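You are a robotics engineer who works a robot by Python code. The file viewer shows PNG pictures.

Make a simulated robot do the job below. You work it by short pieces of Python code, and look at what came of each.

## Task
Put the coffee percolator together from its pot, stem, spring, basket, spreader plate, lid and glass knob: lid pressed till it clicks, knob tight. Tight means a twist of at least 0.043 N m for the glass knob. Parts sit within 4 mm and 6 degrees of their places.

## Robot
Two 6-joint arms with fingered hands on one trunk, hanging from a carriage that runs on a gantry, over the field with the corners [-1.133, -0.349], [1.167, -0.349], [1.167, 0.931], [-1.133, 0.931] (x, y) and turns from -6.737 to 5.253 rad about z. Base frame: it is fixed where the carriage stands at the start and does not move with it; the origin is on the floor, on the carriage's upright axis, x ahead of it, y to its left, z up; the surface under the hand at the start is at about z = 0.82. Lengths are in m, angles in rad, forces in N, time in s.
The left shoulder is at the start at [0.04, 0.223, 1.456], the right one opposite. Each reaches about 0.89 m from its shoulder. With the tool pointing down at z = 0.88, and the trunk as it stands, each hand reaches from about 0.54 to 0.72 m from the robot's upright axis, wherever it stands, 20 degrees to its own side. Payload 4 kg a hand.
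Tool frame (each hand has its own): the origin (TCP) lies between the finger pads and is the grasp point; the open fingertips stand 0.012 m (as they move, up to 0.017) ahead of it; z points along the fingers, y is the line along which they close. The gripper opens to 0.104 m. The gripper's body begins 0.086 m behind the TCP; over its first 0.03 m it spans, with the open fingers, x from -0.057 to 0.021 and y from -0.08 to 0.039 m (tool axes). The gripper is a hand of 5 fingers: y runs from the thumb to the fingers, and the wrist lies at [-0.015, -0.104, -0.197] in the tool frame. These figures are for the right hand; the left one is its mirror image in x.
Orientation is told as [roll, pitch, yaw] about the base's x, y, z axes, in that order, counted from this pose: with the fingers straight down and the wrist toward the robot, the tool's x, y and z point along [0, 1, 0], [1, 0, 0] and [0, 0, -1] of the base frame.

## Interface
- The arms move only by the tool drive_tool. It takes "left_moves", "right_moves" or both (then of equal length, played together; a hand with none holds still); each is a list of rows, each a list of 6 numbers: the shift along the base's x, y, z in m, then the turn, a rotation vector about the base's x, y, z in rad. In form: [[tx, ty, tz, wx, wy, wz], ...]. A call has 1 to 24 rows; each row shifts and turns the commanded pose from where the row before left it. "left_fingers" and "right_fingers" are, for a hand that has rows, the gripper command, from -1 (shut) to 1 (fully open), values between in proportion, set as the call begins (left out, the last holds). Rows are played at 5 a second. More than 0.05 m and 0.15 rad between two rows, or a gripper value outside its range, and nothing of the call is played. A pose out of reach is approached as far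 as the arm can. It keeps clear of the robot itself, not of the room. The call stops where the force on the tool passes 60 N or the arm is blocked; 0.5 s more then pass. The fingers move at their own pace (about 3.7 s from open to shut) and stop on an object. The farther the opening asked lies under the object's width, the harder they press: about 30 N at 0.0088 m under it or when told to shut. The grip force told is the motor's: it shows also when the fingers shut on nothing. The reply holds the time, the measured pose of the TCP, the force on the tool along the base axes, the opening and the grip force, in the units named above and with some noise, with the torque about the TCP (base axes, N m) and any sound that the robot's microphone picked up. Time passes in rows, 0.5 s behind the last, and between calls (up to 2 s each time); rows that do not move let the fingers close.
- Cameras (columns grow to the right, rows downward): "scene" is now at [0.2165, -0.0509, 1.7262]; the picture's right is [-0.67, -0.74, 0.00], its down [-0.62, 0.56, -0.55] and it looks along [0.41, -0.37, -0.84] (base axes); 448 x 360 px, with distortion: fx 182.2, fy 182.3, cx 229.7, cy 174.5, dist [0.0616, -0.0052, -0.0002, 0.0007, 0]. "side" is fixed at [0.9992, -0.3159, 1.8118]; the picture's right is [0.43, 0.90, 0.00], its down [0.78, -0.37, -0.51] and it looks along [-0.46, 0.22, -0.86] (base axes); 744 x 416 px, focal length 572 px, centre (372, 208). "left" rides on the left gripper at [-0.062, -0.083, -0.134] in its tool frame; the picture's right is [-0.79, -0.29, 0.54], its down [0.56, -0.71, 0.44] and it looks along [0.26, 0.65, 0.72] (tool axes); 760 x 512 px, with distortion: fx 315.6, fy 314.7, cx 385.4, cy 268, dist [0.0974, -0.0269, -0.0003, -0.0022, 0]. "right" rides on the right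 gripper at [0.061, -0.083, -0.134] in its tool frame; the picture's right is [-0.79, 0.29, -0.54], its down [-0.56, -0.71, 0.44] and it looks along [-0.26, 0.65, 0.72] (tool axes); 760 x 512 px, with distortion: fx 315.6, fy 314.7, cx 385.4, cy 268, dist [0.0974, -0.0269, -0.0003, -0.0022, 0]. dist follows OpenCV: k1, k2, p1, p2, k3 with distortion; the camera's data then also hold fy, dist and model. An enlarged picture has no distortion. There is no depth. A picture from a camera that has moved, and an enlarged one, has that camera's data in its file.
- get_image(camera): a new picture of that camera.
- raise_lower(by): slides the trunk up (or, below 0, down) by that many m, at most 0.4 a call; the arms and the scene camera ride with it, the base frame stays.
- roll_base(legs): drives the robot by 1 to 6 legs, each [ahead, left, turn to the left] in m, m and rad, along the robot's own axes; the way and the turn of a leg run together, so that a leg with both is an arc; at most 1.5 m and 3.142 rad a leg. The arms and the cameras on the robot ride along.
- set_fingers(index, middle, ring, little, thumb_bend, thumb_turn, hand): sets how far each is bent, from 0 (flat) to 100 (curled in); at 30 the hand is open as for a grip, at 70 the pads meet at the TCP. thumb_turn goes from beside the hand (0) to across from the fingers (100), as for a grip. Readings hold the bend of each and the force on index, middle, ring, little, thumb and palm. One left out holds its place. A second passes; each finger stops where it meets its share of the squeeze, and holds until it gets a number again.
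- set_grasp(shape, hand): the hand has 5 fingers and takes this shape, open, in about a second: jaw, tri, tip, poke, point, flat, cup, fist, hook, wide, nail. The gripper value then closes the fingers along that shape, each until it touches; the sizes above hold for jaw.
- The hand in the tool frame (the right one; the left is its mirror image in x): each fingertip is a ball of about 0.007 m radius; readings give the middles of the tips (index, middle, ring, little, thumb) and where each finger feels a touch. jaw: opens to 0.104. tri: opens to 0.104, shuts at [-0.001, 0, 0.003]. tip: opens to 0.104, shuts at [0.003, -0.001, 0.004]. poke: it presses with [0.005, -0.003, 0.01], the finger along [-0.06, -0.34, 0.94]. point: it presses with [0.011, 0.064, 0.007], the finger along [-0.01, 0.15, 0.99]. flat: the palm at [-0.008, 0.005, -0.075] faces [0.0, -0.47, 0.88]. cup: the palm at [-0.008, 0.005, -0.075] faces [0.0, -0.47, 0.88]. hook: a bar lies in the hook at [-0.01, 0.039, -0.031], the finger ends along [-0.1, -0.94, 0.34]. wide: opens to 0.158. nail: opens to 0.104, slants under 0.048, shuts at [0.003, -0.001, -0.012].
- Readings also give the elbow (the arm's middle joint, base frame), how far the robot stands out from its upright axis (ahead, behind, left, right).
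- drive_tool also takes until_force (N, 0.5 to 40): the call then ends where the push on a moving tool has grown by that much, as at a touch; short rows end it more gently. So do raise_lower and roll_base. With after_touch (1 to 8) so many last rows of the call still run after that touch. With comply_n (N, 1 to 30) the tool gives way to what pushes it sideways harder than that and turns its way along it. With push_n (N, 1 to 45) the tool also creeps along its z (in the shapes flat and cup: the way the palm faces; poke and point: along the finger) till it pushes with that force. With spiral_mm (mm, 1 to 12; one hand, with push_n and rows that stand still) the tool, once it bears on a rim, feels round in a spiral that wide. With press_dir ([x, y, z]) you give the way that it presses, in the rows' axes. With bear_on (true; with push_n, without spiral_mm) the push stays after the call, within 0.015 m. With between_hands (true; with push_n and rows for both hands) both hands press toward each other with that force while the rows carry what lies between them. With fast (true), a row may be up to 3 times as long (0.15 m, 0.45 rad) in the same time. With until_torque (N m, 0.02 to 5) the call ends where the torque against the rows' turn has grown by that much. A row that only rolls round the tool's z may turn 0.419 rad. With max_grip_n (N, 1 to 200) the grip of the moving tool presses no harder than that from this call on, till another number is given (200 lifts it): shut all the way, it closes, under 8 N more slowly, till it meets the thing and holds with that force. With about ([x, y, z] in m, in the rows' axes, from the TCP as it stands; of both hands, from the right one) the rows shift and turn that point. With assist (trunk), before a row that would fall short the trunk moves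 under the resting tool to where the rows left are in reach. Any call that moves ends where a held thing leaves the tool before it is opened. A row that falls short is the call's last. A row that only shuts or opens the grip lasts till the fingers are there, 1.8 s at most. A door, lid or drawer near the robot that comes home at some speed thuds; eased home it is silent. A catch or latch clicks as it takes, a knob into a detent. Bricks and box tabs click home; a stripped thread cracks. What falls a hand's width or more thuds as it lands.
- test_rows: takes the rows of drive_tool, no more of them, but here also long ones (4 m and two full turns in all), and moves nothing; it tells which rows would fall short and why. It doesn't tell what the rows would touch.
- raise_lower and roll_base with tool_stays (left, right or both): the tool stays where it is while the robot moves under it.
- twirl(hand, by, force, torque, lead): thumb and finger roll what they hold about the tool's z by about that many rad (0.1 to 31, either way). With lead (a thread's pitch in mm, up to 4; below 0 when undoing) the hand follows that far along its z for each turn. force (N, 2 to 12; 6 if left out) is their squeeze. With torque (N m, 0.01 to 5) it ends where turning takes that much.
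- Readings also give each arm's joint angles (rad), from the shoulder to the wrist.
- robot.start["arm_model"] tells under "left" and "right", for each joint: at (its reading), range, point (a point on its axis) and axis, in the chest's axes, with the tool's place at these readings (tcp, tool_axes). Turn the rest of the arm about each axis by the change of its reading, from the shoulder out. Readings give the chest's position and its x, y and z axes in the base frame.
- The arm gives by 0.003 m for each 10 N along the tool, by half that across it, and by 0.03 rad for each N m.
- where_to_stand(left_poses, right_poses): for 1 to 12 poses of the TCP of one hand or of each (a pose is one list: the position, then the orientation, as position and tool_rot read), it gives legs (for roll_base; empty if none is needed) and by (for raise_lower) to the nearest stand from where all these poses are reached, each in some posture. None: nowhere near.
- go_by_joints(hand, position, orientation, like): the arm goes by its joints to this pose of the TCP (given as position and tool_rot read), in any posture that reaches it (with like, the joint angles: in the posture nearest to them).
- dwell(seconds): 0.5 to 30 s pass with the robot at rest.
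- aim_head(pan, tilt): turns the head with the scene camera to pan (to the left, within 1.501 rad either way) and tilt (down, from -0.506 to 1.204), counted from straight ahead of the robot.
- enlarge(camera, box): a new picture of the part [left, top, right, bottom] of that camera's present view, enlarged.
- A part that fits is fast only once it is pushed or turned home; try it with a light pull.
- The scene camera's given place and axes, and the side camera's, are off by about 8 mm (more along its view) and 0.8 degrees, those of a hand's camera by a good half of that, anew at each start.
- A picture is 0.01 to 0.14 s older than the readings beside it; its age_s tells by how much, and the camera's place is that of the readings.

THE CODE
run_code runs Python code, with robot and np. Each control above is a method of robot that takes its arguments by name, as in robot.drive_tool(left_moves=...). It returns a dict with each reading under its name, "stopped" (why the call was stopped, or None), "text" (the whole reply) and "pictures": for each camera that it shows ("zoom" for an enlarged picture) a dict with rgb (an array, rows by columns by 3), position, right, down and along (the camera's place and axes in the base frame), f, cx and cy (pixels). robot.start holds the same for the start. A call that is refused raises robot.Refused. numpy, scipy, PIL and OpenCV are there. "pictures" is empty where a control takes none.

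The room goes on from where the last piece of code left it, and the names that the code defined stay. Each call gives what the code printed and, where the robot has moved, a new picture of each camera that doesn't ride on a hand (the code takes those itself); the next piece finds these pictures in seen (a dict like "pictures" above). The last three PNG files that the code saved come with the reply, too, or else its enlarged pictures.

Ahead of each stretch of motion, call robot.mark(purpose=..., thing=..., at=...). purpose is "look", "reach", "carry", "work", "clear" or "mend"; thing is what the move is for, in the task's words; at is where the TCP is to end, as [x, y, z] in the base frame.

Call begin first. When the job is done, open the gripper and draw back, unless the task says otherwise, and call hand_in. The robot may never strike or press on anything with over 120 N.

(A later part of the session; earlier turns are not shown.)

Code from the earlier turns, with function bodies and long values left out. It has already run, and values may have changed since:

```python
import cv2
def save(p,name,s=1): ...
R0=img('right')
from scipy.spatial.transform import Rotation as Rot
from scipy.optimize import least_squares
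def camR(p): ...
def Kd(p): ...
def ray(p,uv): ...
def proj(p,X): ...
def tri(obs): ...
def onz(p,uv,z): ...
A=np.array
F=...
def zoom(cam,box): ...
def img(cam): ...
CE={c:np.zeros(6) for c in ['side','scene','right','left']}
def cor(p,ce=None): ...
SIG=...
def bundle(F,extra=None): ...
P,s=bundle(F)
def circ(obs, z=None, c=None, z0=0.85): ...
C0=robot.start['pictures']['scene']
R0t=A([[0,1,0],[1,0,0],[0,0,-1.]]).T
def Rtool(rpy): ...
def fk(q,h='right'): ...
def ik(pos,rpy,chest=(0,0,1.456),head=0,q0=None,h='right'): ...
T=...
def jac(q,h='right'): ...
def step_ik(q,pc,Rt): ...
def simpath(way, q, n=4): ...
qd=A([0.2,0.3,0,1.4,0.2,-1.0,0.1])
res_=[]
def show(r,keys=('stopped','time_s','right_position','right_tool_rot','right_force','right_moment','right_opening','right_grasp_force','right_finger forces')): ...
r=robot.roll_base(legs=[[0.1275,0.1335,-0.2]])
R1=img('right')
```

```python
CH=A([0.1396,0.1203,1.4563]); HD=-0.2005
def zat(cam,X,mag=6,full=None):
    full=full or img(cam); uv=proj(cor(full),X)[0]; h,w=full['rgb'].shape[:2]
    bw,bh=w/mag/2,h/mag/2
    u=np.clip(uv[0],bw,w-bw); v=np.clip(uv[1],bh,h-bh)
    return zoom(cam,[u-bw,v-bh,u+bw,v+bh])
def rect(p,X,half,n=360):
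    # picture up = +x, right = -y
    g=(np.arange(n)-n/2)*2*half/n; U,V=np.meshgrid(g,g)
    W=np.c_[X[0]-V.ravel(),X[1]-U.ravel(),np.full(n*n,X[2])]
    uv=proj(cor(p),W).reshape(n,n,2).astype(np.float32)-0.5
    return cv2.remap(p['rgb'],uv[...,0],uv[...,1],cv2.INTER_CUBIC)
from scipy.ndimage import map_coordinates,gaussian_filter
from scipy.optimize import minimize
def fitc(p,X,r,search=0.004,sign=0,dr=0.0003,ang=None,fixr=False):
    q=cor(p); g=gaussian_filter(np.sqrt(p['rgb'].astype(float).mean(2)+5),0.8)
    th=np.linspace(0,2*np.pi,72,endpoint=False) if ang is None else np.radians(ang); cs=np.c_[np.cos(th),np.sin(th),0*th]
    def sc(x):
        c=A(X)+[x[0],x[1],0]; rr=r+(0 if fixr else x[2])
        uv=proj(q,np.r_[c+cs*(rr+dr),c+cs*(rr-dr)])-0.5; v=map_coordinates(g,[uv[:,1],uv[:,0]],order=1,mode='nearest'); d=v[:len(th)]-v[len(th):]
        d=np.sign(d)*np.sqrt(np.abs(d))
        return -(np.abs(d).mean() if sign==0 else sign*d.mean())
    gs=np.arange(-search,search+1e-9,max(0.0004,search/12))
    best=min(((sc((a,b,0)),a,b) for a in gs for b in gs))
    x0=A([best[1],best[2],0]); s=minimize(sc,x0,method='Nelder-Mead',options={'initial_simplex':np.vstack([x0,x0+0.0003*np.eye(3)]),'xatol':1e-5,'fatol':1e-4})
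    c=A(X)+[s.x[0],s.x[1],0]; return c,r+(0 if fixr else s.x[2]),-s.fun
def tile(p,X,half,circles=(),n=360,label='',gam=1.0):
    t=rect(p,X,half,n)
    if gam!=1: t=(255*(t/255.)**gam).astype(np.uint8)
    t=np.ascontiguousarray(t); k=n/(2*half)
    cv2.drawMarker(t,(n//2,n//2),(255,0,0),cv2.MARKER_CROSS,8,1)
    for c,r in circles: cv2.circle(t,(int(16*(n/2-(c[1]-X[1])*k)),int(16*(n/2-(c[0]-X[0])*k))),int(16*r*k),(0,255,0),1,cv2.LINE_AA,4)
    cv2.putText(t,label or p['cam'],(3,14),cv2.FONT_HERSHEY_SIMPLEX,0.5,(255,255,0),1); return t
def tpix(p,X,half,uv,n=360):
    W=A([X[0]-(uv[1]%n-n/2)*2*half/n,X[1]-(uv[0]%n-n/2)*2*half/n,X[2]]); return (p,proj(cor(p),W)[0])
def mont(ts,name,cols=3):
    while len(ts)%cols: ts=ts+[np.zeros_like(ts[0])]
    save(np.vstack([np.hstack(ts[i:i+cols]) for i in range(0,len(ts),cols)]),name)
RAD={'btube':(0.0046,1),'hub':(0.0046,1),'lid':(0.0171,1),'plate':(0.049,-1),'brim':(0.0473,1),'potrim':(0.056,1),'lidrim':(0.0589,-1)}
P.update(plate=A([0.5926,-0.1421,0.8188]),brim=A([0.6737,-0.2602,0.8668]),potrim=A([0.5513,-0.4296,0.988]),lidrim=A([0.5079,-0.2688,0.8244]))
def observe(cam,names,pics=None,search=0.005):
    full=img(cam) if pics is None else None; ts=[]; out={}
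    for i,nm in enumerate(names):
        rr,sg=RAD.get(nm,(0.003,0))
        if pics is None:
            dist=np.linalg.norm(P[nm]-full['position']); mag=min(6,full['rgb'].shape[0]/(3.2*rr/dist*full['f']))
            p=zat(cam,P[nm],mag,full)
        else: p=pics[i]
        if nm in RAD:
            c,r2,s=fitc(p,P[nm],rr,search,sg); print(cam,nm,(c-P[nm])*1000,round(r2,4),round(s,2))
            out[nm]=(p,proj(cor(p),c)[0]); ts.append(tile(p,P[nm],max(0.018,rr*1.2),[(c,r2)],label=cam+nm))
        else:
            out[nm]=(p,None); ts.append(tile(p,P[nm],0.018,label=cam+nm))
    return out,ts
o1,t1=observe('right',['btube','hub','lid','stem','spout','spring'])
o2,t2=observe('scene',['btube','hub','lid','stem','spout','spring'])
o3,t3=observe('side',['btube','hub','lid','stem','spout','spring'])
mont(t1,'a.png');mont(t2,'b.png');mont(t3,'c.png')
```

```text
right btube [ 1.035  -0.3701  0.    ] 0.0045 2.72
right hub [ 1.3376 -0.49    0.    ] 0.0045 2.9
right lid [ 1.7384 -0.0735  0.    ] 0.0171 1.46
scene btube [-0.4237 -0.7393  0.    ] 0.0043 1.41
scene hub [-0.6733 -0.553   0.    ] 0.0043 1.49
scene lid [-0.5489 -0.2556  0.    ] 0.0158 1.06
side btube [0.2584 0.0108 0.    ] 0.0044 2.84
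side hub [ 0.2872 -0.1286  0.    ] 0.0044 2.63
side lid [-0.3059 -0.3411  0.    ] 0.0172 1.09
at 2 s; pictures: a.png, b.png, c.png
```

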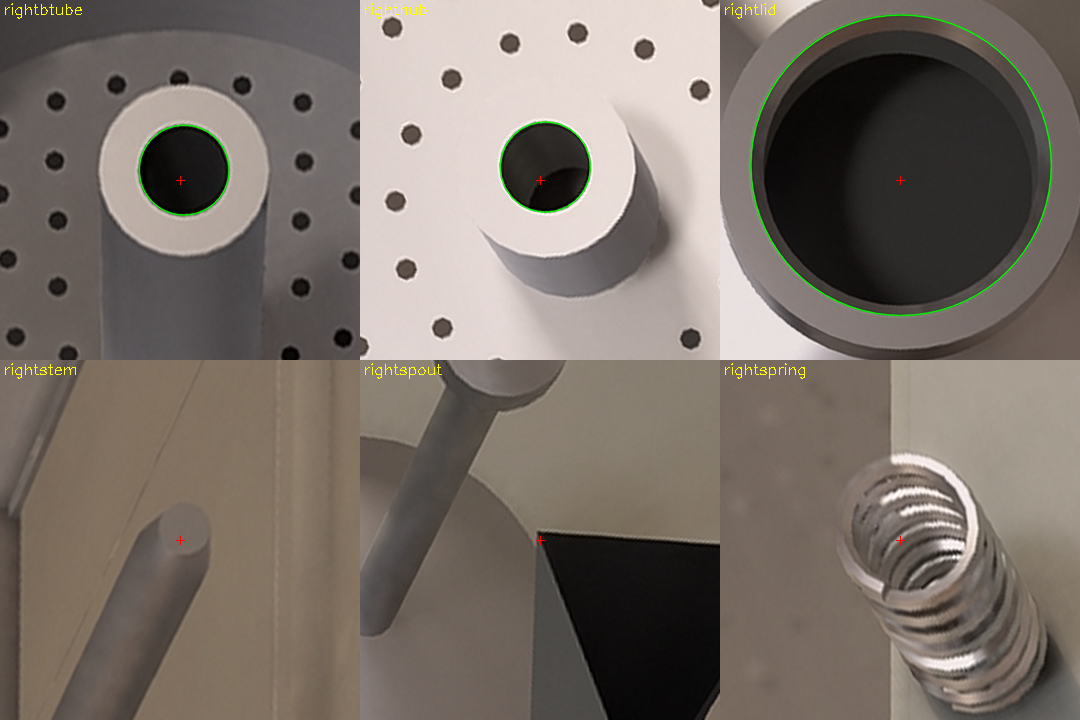

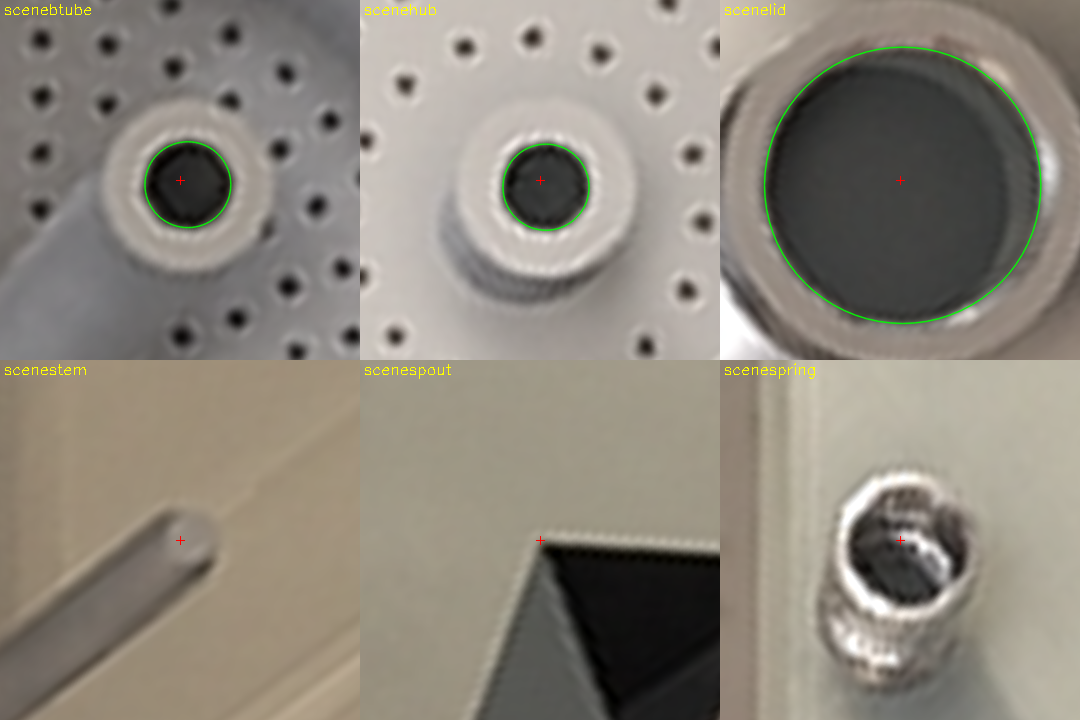

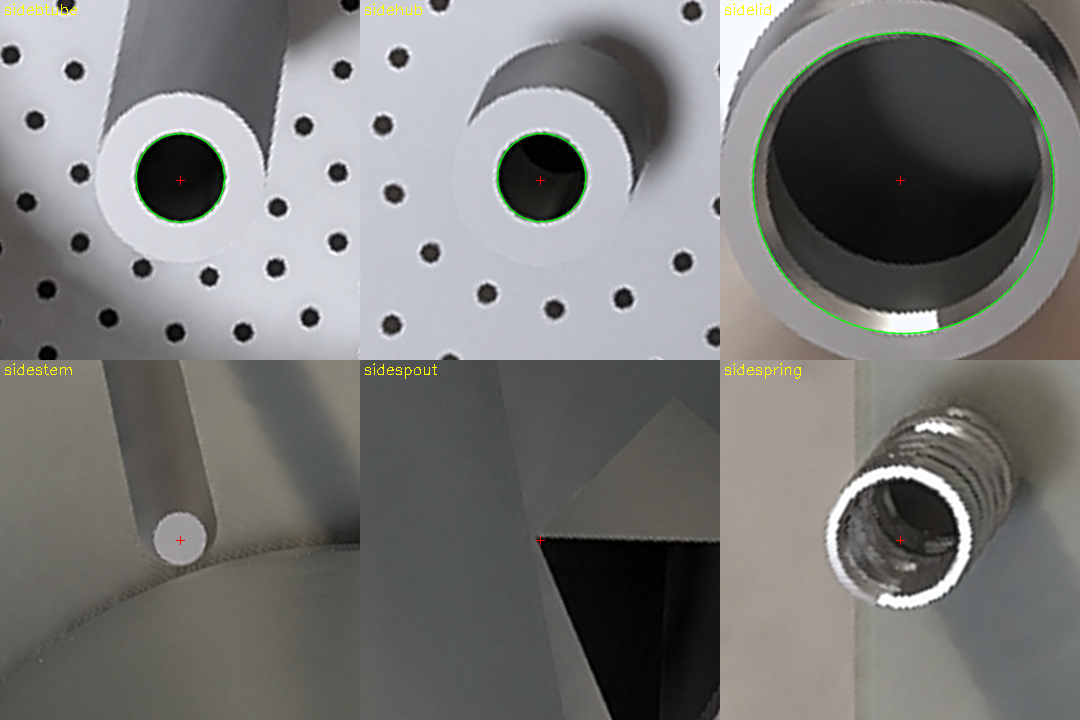

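```python
L0=robot.start['pictures']['left']; L1=img('left'); C1=img('scene')
for a,b,c in [(C0,R0,L0),(C1,R1,L1)]:
    print(a['position'],camR(a).T@(b['position']-a['position']),camR(a).T@(c['position']-a['position']),Rot.from_matrix(camR(a).T@camR(b)).as_rotvec())
for o in (o1,o2,o3):
    for nm in ['btube','hub']: F[nm].append(o[nm])
F['lid']+= [o1['lid'],o3['lid']]
for o,d in [(o1,dict(stem=(184,529),spout=(538,531),spring=(908,528))),(o2,dict(stem=(191,537),spout=(541,539),spring=(908,545))),(o3,dict(stem=(180,538),spout=(537,535),spring=(898,537)))]:
    for nm,uv in d.items(): F[nm].append(tpix(o[nm][0],P[nm],0.018,uv))
Pn,s=bundle(F); print(CE)
for k,v in F.items(): print(k,*tri([(cor(p),uv) for p,uv in v]))
qh,e,pts=ik((0.686,-0.392,1.04),(0,0,0),CH,HD,qd); print(qh,e)
qn=A(r['right_joint angles'])
Rc=Rot.from_euler('z',HD).as_matrix()
for t in np.linspace(0,1,7):
    p,R,pts=fk(qn*(1-t)+qh*t); print((Rc@p+CH).round(3),(Rc@R)[:,2].round(2),(Rc@pts[3]+CH).round(2))
d=A([0.686,-0.392,1.04])-A(r['right_position'])
print(robot.test_rows(right_moves=[list(d/10)+[0,0,0.02]]*10)['text'])
```

```text
[ 0.2165 -0.0509  1.7262] [0.1197 0.0148 0.5136] [-0.5021  0.317   0.3738] [ 0.2796 -0.1262 -1.165 ]
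[0.3411 0.026  1.7262] [0.1187 0.0148 0.5131] [-0.5022  0.3163  0.3725] [ 0.2795 -0.1257 -1.1638]
{'side': array([-0.0078,  0.0025, -0.0039, -0.0002, -0.0004, -0.0004]), 'scene': array([-0.0022,  0.0013,  0.0041, -0.0124,  0.0032,  0.002 ]), 'right': array([-0.0006,  0.0014, -0.0065,  0.0015,  0.0049, -0.0057]), 'left': array([0., 0., 0., 0., 0., 0.])}
stem [ 0.6839 -0.3937  0.9926] [0.0001 0.0003 0.0005 0.0003 0.0003 0.0002]
btube [ 0.6716 -0.2617  0.8653] [0.0001 0.0001 0.0002 0.0003 0.0005 0.0002]
hub [ 0.5902 -0.1434  0.8292] [0.0001 0.0002 0.0003 0.0003 0.0005 0.0002]
spring [ 0.6952 -0.0808  0.8359] [0.0003 0.0004 0.0004 0.0003 0.0003 0.0002]
lid [ 0.5056 -0.2703  0.84  ] [0.0001 0.0005 0.0002 0.0005 0.0003]
spout [ 0.5965 -0.3645  0.987 ] [0.0003 0.0004 0.0002 0.0002 0.0001 0.0002]
corner [ 0.7403 -0.0722  0.8149] [0.0003 0.0004 0.0001]
[ 0.5532  0.3167  0.      1.2754  0.4657 -1.2224 -0.3025] 3.497868892678602e-11
[ 0.475 -0.336  1.156] [-0.  0. -1.] [ 0.08 -0.44  1.41]
[ 0.504 -0.421  1.164] [ 0.08 -0.11 -0.99] [ 0.07 -0.43  1.36]
[ 0.52  -0.484  1.154] [ 0.1  -0.17 -0.98] [ 0.08 -0.41  1.3 ]
[ 0.538 -0.516  1.126] [ 0.08 -0.17 -0.98] [ 0.12 -0.38  1.24]
[ 0.57  -0.511  1.088] [ 0.05 -0.12 -0.99] [ 0.17 -0.34  1.21]
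[ 0.621 -0.469  1.055] [ 0.02 -0.06 -1.  ] [ 0.24 -0.3   1.19]
[ 0.686 -0.392  1.04 ] [ 0. -0. -1.] [ 0.31 -0.25  1.19]
right hand would fall short: row 6, 7, 8, 9, 10 (row 6: joint 6 at its end (1 is at the shoulder); short by 0.026 m and 0.017 rad; another posture of the arm reaches the last pose; with assist the robot looks for a place from which the rows are in reach)
right fingertips at the last pose, as now bent (base frame): [[0.745, -0.38, 1.037], [0.746, -0.401, 1.036], [0.746, -0.422, 1.04], [0.742, -0.446, 1.058], [0.628, -0.391, 1.038]]
at 2 s; pictures: scene, side
```

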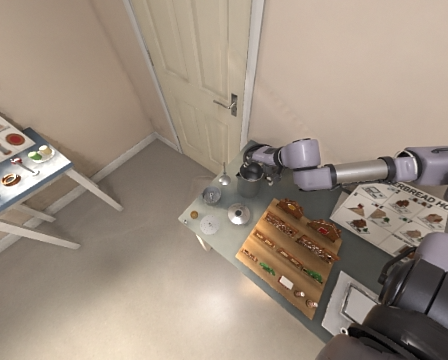

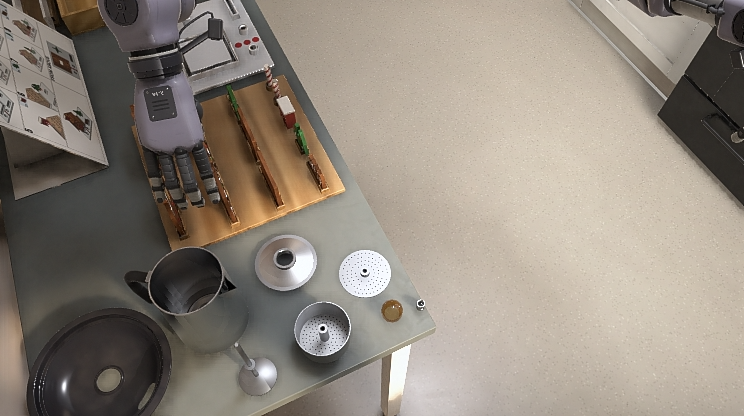

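```python
CMD=dict(p=A([0.686,-0.392,1.065]),R=Rtool((0,0,0)))
qh,e,pts=ik(CMD['p'],(0,0,0),CH,HD,qd)
r=robot.go_by_joints(hand='right',position=list(CMD['p']),orientation=[0,0,0],like=[float(x) for x in qh]); show(r); print(r['right_joint angles'],qh)
r=robot.set_grasp(shape='tri',hand='right'); show(r); print(r['right_fingertips'],r['right_bend'],r['right_joint angles'],r['chest position'],r['robot x, y, heading'])
R2=img('right'); save(R2,'a.png'); print(R2['position'])
o4,t4=observe('right',['btube','stem']); mont(t4,'b.png',2)
save(zat('scene',CMD['p'],3),'c.png',2)
```

```text
stopped: None | time_s: 4.5 | position: [0.687, -0.3925, 1.0652] | tool_rot: [-0.002, 0.003, -0.001] | force: [0.4, 0.2, -0.1] | moment: [0.02, -0.02, 0.0] | opening: 0.1036 | grasp_force: 0.0 | finger forces: [0.0, 0.0, 0.0, 0.0, 0.1, 0.0]
[0.569, 0.321, 0.0, 1.328, 0.459, -1.288, -0.278] [ 0.5659  0.3282  0.      1.3313  0.4677 -1.2862 -0.2769]
stopped: None | time_s: 5.4 | position: [0.6866, -0.3924, 1.0649] | tool_rot: [-0.002, 0.001, -0.002] | force: [0.1, -0.6, -0.3] | moment: [-0.01, 0.0, -0.02] | opening: 0.1039 | grasp_force: 0.0 | finger forces: [0.1, 0.1, 0.1, 0.0, 0.0, 0.0]
[[0.0111, 0.0585, 0.0032], [-0.0103, 0.0584, 0.0043], [-0.0255, -0.0065, -0.0512], [-0.0416, -0.0111, -0.0553], [0.0004, -0.0592, 0.0014]] [30.0, 30.0, 92.0, 92.0, 30.0, 98.0] [0.565, 0.323, 0.0, 1.332, 0.459, -1.288, -0.276] [0.1393, 0.1197, 1.457] [0.1401, 0.1212, -0.2]
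[ 0.6029 -0.3306  1.1971]
right btube [-3.8918 -0.9142  0.    ] 0.0045 3.1
at 5 s; pictures: scene, side, a.png, b.png, c.png
```

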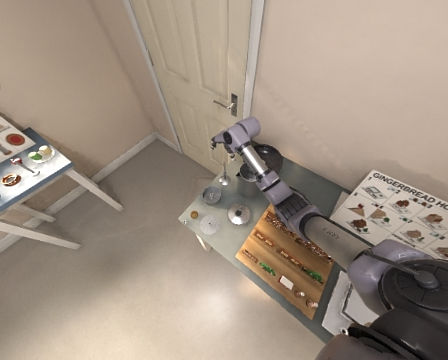

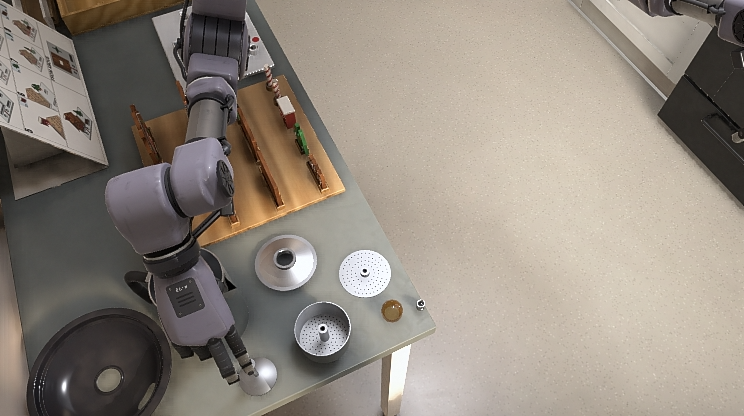

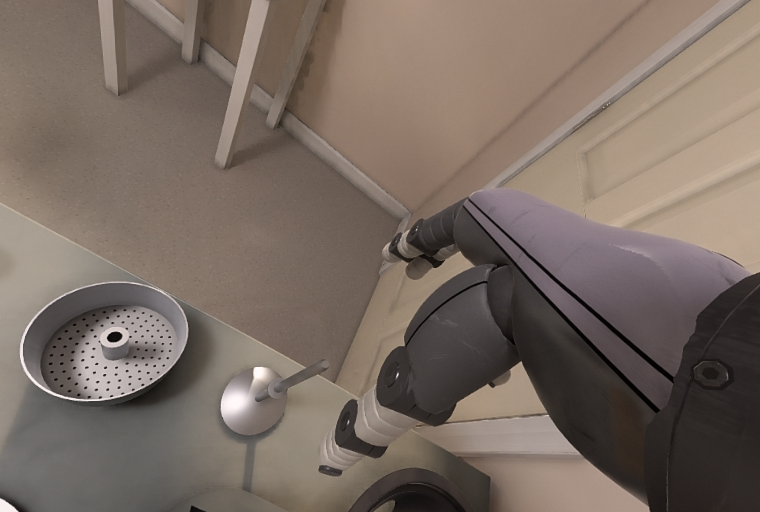

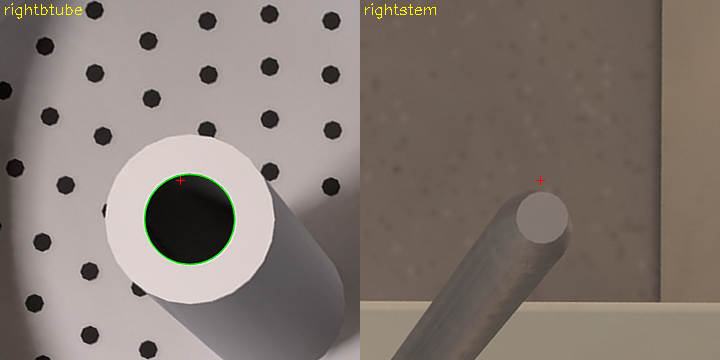

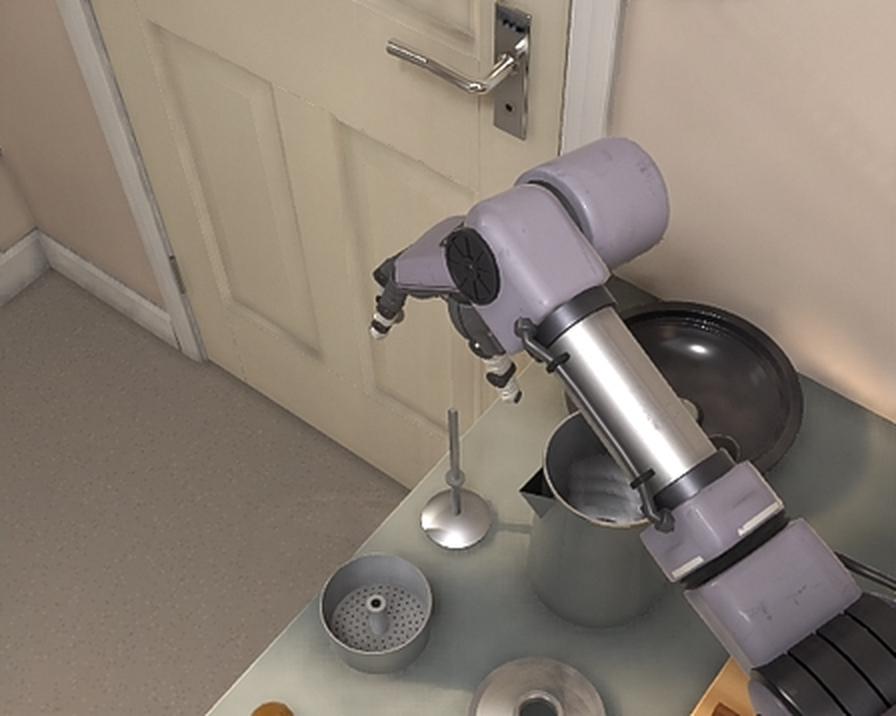

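```python
F['btube'].append(o4['btube']); F['stem'].append(tpix(o4['stem'][0],P['stem'],0.018,(542.5,217.5)))
def key(p): return (p['cam'],)+tuple(np.round(p['position'],4))
def bundle(F,TF=(),extra=None):
    cams=list(SIG); names=list(F)
    shots=sorted({key(p) for n in names for p,uv in F[n] if p['cam']!='side'})
    x0=np.r_[np.concatenate([CE[c] for c in cams]),np.concatenate([tri([(cor(p),uv) for p,uv in F[n]])[0] for n in names]),np.zeros(6*len(shots))]
    o1_=6*len(cams); o2_=o1_+3*len(names)
    rows=[(cams.index(p['cam']),i,shots.index(key(p)) if p['cam']!='side' else -1,A(p['position']),camR(p),camR(p).T@ray(p,uv)[1]) for i,n in enumerate(names) for p,uv in F[n]]
    ci,pi,si,O,RR,D=[A(z) for z in zip(*rows)]
    ss=A([[.0006]*3+([.001]*3 if k[0]=='right' else [.0004]*3) for k in shots])
    def res(x):
        ce=x[:o1_].reshape(-1,6); PP=x[o1_:o2_].reshape(-1,3); sh=np.vstack([x[o2_:].reshape(-1,6),np.zeros(6)])
        e=ce[ci]+sh[si]; o=O+np.einsum('nij,nj->ni',RR,e[:,:3]); d=np.einsum('nij,nj->ni',RR,Rot.from_rotvec(e[:,3:]).apply(D))
        r=[(ce/A([SIG[c] for c in cams])).ravel(),(sh[:-1]/ss).ravel(),np.cross(PP[pi]-o,d).ravel()/0.0002]
        cd={c:ce[i] for i,c in enumerate(cams)}
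        for p,uv,X,sg in TF:
            oo,dd=ray(cor(p,cd),uv); r.append(np.cross(X-oo,dd)/sg)
        if extra: r.append(extra(cd,dict(zip(names,PP))))
        return np.concatenate(r)
    s=least_squares(res,x0,x_scale=0.001); cov=np.linalg.inv(s.jac.T@s.jac)
    for i,c in enumerate(cams): CE[c]=s.x[6*i:6*i+6]
    Pn=dict(zip(names,s.x[o1_:o2_].reshape(-1,3))); print('cost',round(s.cost,1),len(s.fun)-len(x0),'sd first pt',np.sqrt(np.diag(cov))[o1_:o1_+3]); 
    global SH; SH=dict(zip(shots,s.x[o2_:].reshape(-1,6)))
    return Pn
Pn=bundle(F); print(CE); print(Pn)
def tipsw(r): return [A(r['right_position'])+Rtool(r['right_tool_rot'])@A(t) for t in r['right_fingertips']]
def overlay(p,pts,rad=0.007,s=1):
    im=cv2.resize(p['rgb'],None,fx=s,fy=s,interpolation=cv2.INTER_CUBIC); q=cor(p)
    for X in pts:
        d=X-q['position']; d/=np.linalg.norm(d); a=np.cross(d,[0,0,1.]); a/=np.linalg.norm(a); b=np.cross(d,a)
        th=np.linspace(0,2*np.pi,40); uv=proj(q,X+rad*(np.outer(np.cos(th),a)+np.outer(np.sin(th),b)))*s
        cv2.polylines(im,[np.clip(uv,-1e4,1e4).astype(np.int32)],True,(0,255,0),1,cv2.LINE_AA); print(p['cam'],(proj(q,X)[0]*s).round())
    return im
tw=tipsw(r); tt=[tw[0],tw[1],tw[4]]
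za=zoom('right',[250,215,470,500]); save(overlay(za,tt,s=1.5),'a.png')
zb=zat('scene',CMD['p'],6); save(overlay(zb,tt,s=2.5),'b.png')
zc=zat('side',tw[0],6); save(overlay(zc,tt,s=1.5),'c.png')
```

```text
cost 23.0 99 sd first pt [0.0023 0.0022 0.0034]
{'side': array([-0.0062,  0.0058, -0.0019,  0.0039, -0.0019, -0.0017]), 'scene': array([-0.0009,  0.0008,  0.0057, -0.0142,  0.0011, -0.0011]), 'right': array([ 0.0004, -0.0002, -0.0049, -0.0009, -0.0003, -0.008 ]), 'left': array([0., 0., 0., 0., 0., 0.])}
{'stem': array([ 0.6838, -0.3924,  0.9917]), 'btube': array([ 0.6707, -0.2605,  0.8649]), 'hub': array([ 0.589 , -0.1426,  0.8293]), 'spring': array([ 0.6938, -0.0798,  0.8354]), 'lid': array([ 0.5049, -0.2694,  0.8404]), 'spout': array([ 0.5963, -0.3635,  0.9867]), 'corner': array([ 0.7387, -0.0711,  0.8143])}
right [667.  92.]
right [732. 145.]
right [516. 642.]
scene [390. 394.]
scene [434. 355.]
scene [713. 546.]
side [562. 310.]
side [423. 375.]
side [ 246. -348.]
at 5 s; pictures: a.png, b.png, c.png
```

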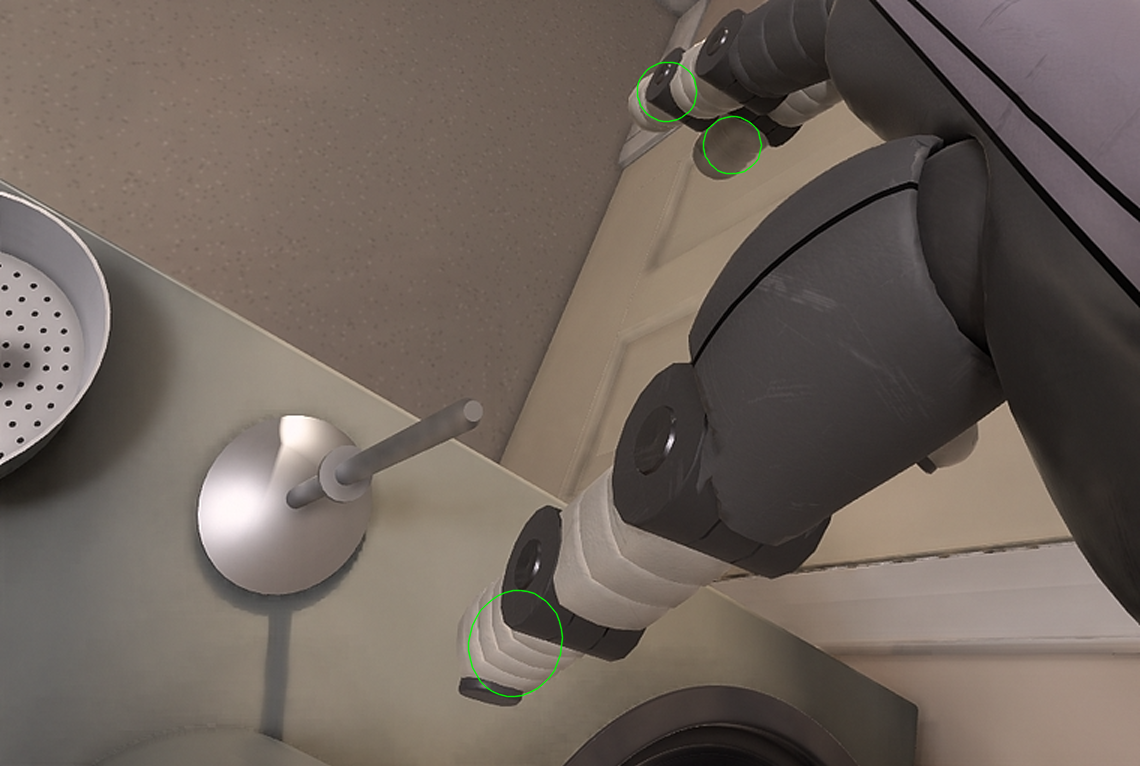

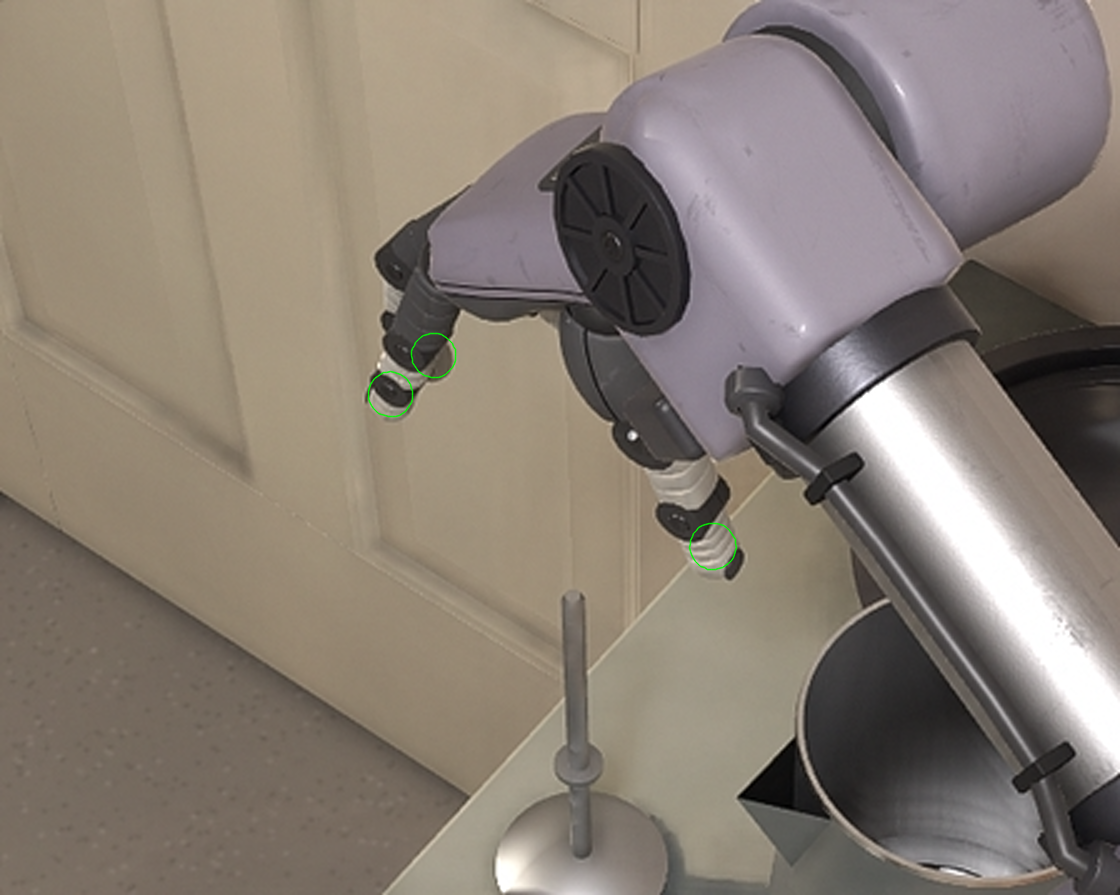

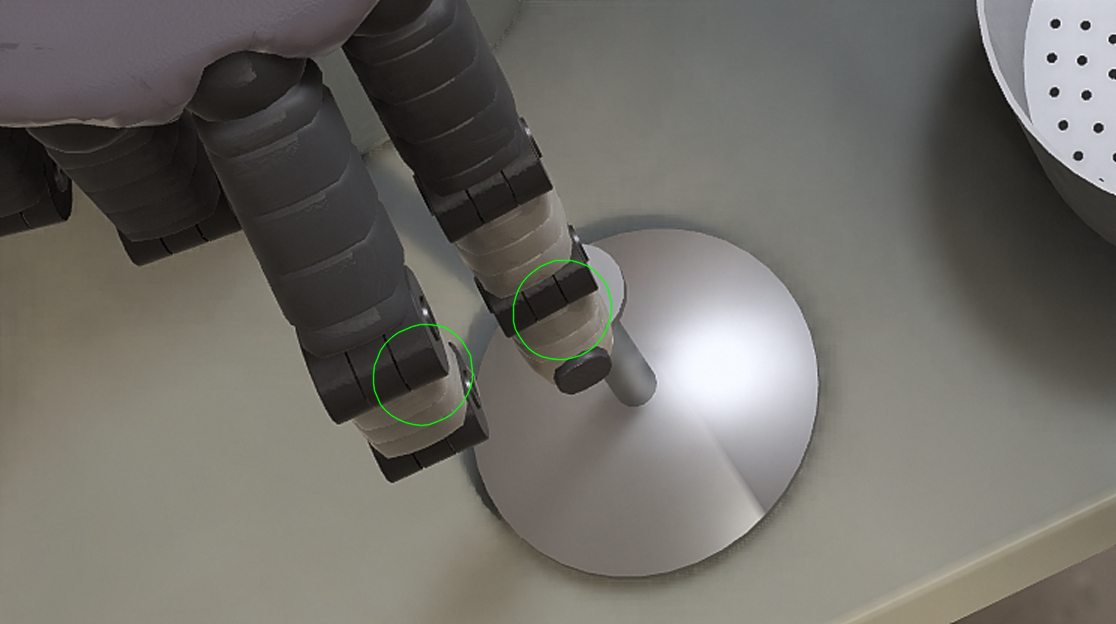

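```python
TF=[(za,A((660,101))/1.5,tw[0],.0015),(za,A((724,151))/1.5,tw[1],.0015),(za,A((506,654))/1.5,tw[4],.0015),(zb,A((390,398))/2.5,tw[0],.002),(zb,A((714,556))/2.5,tw[4],.002),(zc,A((568,338))/1.5,tw[0],.002)]
ex=lambda ce,PP: A([(PP['corner'][2]-0.8195)/0.003])
Pold=dict(P)
Pn=bundle(F,TF,ex); print(CE); print(Pn)
def setP(Pn):
    for a,b in [('plate','hub'),('brim','btube'),('potrim','spout'),('lidrim','lid')]: P[a]=P[a]+Pn[b]-P[b]
    P.update(Pn)
setP(Pn); print(P['potrim'])
from scipy.interpolate import CubicSpline
def yaw_of(R): return Rot.from_matrix(R@R0t.T).as_euler('xyz')
def rows_to(pts,rpy=None,v=0.045,n=None,rnd=0.0,ease=True):
    # polyline from the commanded pose through pts, corners rounded by rnd
    W=[CMD['p']]+[A(p,float) for p in pts]; L=[W[0]]
    for a,b,c in zip(W[:-2],W[1:-1],W[2:]):
        ra=min(rnd,np.linalg.norm(a-b)/2); rc=min(rnd,np.linalg.norm(c-b)/2)
        p0=b+(a-b)/np.linalg.norm(a-b)*ra; p2=b+(c-b)/np.linalg.norm(c-b)*rc
        L+=[(1-t)**2*p0+2*t*(1-t)*b+t*t*p2 for t in np.linspace(0,1,9)]
    L=A(L+[W[-1]]); s=np.r_[0,np.cumsum(np.linalg.norm(np.diff(L,axis=0),axis=1)+1e-9)]
    Rn=CMD['R'] if rpy is None else Rtool(rpy); w=Rot.from_matrix(Rn@CMD['R'].T).as_rotvec()
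    m=max(s[-1]/v,np.linalg.norm(w)/0.13)
    if n is None: n=max(1,int(np.ceil(m+(1.0 if ease and m>1 else 0))))
    wt=np.ones(n)
    if ease and n>2: wt[0]=wt[-1]=0.5
    u=np.r_[0,np.cumsum(wt)]/wt.sum(); Q=np.c_[[np.interp(u*s[-1],s,L[:,i]) for i in range(3)]].T
    return [[float(x) for x in np.r_[Q[i+1]-Q[i],w*(u[i+1]-u[i])]] for i in range(n)],W[-1],Rn
def op(w): return float(np.clip(2*w/0.104-1,-1,1))
LOG=[]
def go(pts,rpy=None,v=0.045,n=None,rnd=0.03,w=None,hold=0,ease=True,**kw):
    global r
    rows,pe,Re=rows_to(pts,rpy,v,n,rnd,ease); rows+=[[0.]*6]*hold
    if w is not None: kw['right_fingers']=op(w)
    r=robot.drive_tool(right_moves=rows,**kw); show(r)
    if r['stopped'] is None: CMD['p']=pe; CMD['R']=Re
    else: CMD['p']=A(r['right_position']); CMD['R']=Re if rpy is None else Rtool(r['right_tool_rot'])
    print('  cmd',CMD['p'],'err mm',(A(r['right_position'])-CMD['p'])*1000); LOG.append((dict(CMD),r)); return r
def grip(w,n=1,**kw):
    global r
    r=robot.drive_tool(right_moves=[[0.]*6]*n,right_fingers=op(w),**kw); show(r); print('  tips',[r['right_fingertips'][i] for i in (0,1,4)]); return r
sx,sy,sz=P['stem']
go([[sx+0.0005,sy+0.001,sz-0.010]],w=0.032,n=10); print(r['right_fingertips'])
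tw=tipsw(r); za=zoom('right',[260,270,480,440]); save(overlay(za,[tw[0],tw[1],tw[4]],s=1.5),'a.png')
zb=zat('scene',CMD['p'],6); save(overlay(zb,[tw[0],tw[1],tw[4]],s=2.5),'b.png')
o5,t5=observe('right',['btube','stem']); mont(t5,'c.png',2)
```

```text
cost 25.1 118 sd first pt [0.001  0.0009 0.0014]
{'side': array([-0.0065,  0.0036, -0.0025,  0.0038, -0.0019, -0.0019]), 'scene': array([-0.0011, -0.0004,  0.0043, -0.0134,  0.0011, -0.0013]), 'right': array([ 0.0019, -0.0019, -0.0073, -0.0007, -0.0001, -0.0082]), 'left': array([0., 0., 0., 0., 0., 0.])}
{'stem': array([ 0.6833, -0.3918,  0.9958]), 'btube': array([ 0.6703, -0.2604,  0.8694]), 'hub': array([ 0.5888, -0.1428,  0.8338]), 'spring': array([ 0.6932, -0.0802,  0.84  ]), 'lid': array([ 0.5049, -0.2693,  0.8449]), 'spout': array([ 0.5961, -0.363 ,  0.9908]), 'corner': array([ 0.738 , -0.0715,  0.819 ])}
[ 0.5494 -0.4296  0.9913]
stopped: None | time_s: 7.9 | position: [0.6844, -0.3922, 0.9853] | tool_rot: [0.0, 0.003, -0.002] | force: [0.9, -0.3, -0.5] | moment: [0.0, 0.0, -0.02] | opening: 0.0299 | grasp_force: 0.0 | finger forces: [0.0, 0.0, 0.0, 0.0, 0.0, 0.0]
   > right joints allow a turn about the tool's z of: [1.745, -0.698]
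  cmd [ 0.6838 -0.3908  0.9858] err mm [ 0.6211 -1.4406 -0.5409]
[[0.0077, 0.0221, 0.0042], [-0.0103, 0.0229, 0.0032], [-0.0258, -0.0073, -0.0552], [-0.0424, -0.0099, -0.0619], [-0.0001, -0.0238, 0.0026]]
right [607. 117.]
right [720. 183.]
right [542. 469.]
scene [491. 440.]
scene [521. 403.]
scene [614. 489.]
right btube [-1.4267 -1.7393  0.    ] 0.0045 3.09
at 8 s; pictures: scene, side, a.png, b.png, c.png
```

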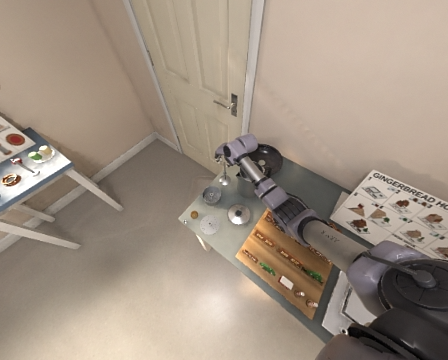

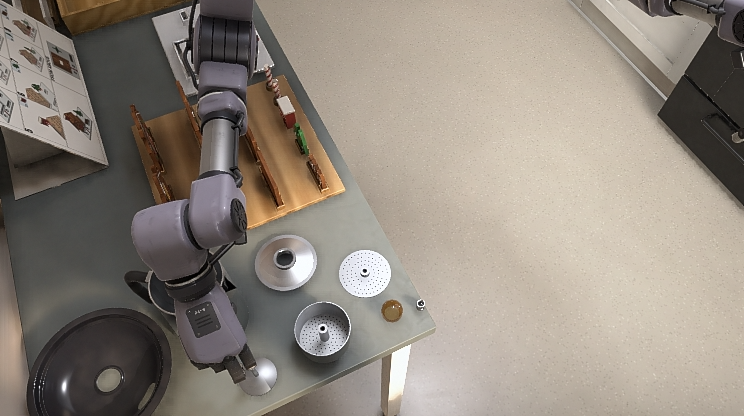

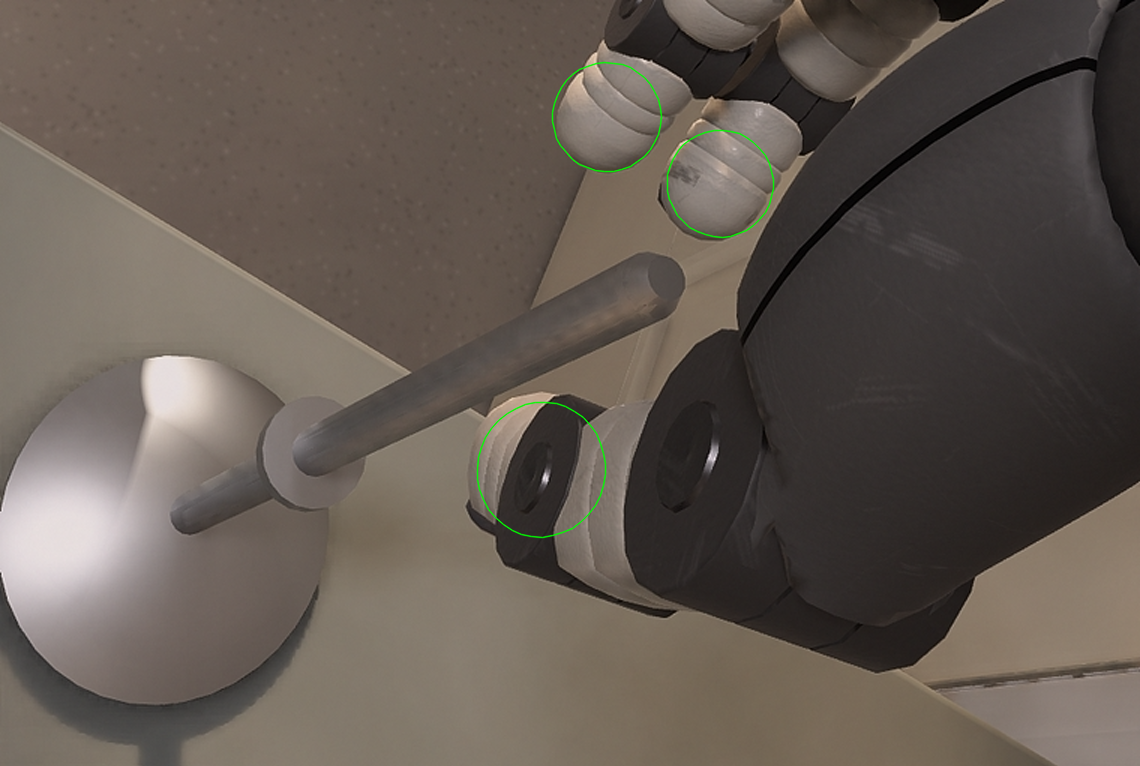

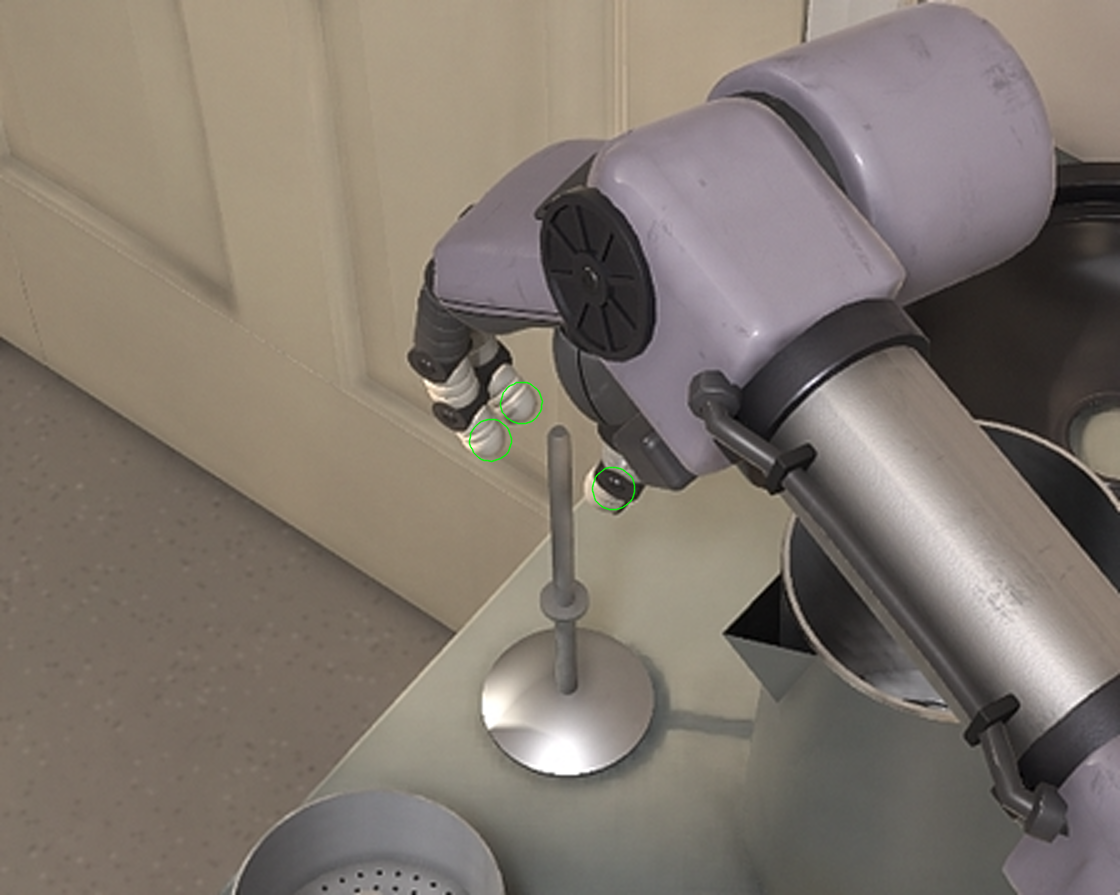

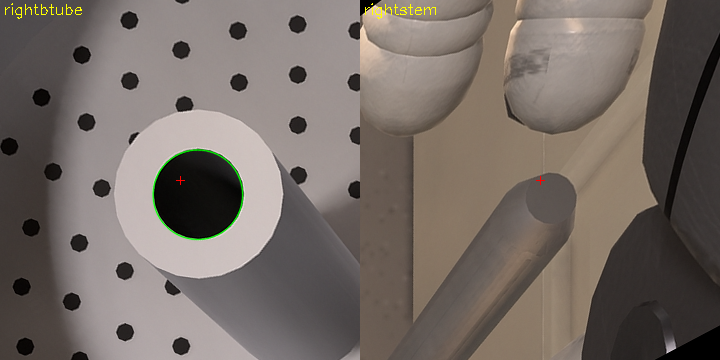

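```python
F['btube'].append(o5['btube']); F['stem'].append(tpix(o5['stem'][0],P['stem'],0.018,(551.5,198)))
TCAM=A([0.0607,-0.0830,-0.1336]); RCAM=Rot.from_matrix([R0t.T@camR(R0),Rtool((0,0,HD)).T@camR(R1)]).mean().as_matrix()
def attool(p,pos=None,R=None):
    pos=CMD['p'] if pos is None else pos; R=CMD['R'] if R is None else R
    q=dict(p); q['position']=pos+R@TCAM; q['right'],q['down'],q['along']=(R@RCAM).T; return q
def toolfrom(p):
    R=camR(p)@RCAM.T; return p['position']-R@TCAM,yaw_of(R)
for p in [R0,R1,R2,za]: print(toolfrom(p))
p,uv=F['stem'][-1]
print('stem rel tcp',(onz(cor(attool(p)),uv,P['stem'][2])-CMD['p'])*1000)
print('foot',fitc(za,A([0.6845,-0.3915,0.8228]),0.0332,0.004,-1))
grip(0.0,n=3,max_grip_n=8)
print(r['text'])
za2=zoom('right',[260,270,480,440]); save(za2,'a.png',1.5)
zb=zat('scene',CMD['p'],6); save(zb,'b.png',2.5)
```

```text
(array([ 0.4197, -0.3809,  1.1552]), array([-0.0002,  0.0002,  0.001 ]))
(array([ 0.4749, -0.3372,  1.1556]), array([ 0.0002, -0.0002, -0.2015]))
(array([ 0.6859, -0.3916,  1.0636]), array([-0.0026,  0.0004,  0.0008]))
(array([ 0.6834, -0.3921,  0.9845]), array([-0.0008,  0.0025, -0.0005]))
stem rel tcp [-1.15   -1.4927 10.    ]
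foot (array([ 0.6822, -0.3916,  0.8228]), np.float64(0.032348846528263205), np.float64(0.8675964219420352))
stopped: None | time_s: 10.2 | position: [0.6847, -0.3911, 0.9863] | tool_rot: [-0.002, 0.001, -0.002] | force: [-0.1, -0.2, -0.1] | moment: [0.01, 0.08, -0.01] | opening: 0.0009 | grasp_force: 6.2 | finger forces: [1.9, 4.1, 0.0, 0.1, 4.5, 0.0]
   > left_mean force: [-0.03, 0.04, -0.07]
   > right_mean force: [-0.06, 0.09, 0.09]
   > right_touch: [[-0.0003, 0.001, 0.0034], [-0.0056, 0.0035, 0.0029], -, -, [-0.0013, -0.0027, 0.0028]]
   > right joints allow a turn about the tool's z of: [1.745, -0.698]
  tips [[0.0061, 0.0008, 0.003], [-0.0101, 0.0066, 0.0041], [0.0002, -0.008, 0.0023]]
time_s: 10.2
left_position: [0.8063, 0.4172, 1.1061]
left_tool_rot: [0.001, -0.002, -0.203]
left_force: [-1.4, 0.4, -1.0]
left_mean force: [-0.03, 0.04, -0.07]
left_moment: [0.02, -0.03, -0.01]
left_opening: 0.1035
left_grasp_force: 0.0
left_shape: jaw
left_bend: [30.0, 30.0, 30.0, 30.0, 30.0, 98.0]
left_finger forces: [0.0, 0.1, 0.1, 0.1, 0.1, 0.1]
left_fingertips: [[-0.011, 0.0577, 0.0024], [0.0101, 0.0597, 0.0045], [0.0317, 0.059, 0.0], [0.055, 0.0542, -0.0186], [0.0005, -0.0597, 0.0014]]
left_joint angles: [0.436, 0.438, 0.0, 1.607, 0.435, -1.395, 0.016]
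left_elbow: [0.4105, 0.4416, 1.1866]
right_position: [0.6847, -0.3911, 0.9863]
right_tool_rot: [-0.002, 0.001, -0.002]
right_force: [-0.1, -0.2, -0.1]
right_mean force: [-0.06, 0.09, 0.09]
right_moment: [0.01, 0.08, -0.01]
right_opening: 0.0009
right_grasp_force: 6.2
right_shape: tri
right_bend: [71.0, 70.0, 100.0, 100.0, 68.0, 100.0]
right_finger forces: [1.9, 4.1, 0.0, 0.1, 4.5, 0.0]
right_fingertips: [[0.0061, 0.0008, 0.003], [-0.0101, 0.0066, 0.0041], [-0.0266, -0.0064, -0.0644], [-0.0418, -0.0088, -0.0682], [0.0002, -0.008, 0.0023]]
right_touch: [[-0.0003, 0.001, 0.0034], [-0.0056, 0.0035, 0.0029], -, -, [-0.0013, -0.0027, 0.0028]]
right_joint angles: [0.539, 0.286, 0.0, 1.134, 0.461, -1.079, -0.365]
right_elbow: [0.3093, -0.2397, 1.1884]
right joints allow a turn about the tool's z of: [1.745, -0.698]
trunk travel left (down, up): [-0.709, 0.091]
robot x, y, heading: [0.1401, 0.1212, -0.2]
stands out: [0.687, 0.094, 0.487, 0.47]
chest position: [0.1393, 0.1197, 1.457]
chest axes: [[0.9798, -0.2002, 0.0], [0.2002, 0.9798, 0.0], [0.0, 0.0, 1.0]]
head pan, tilt: [-0.733, 0.99]
at 10 s; pictures: scene, side, a.png, b.png
```

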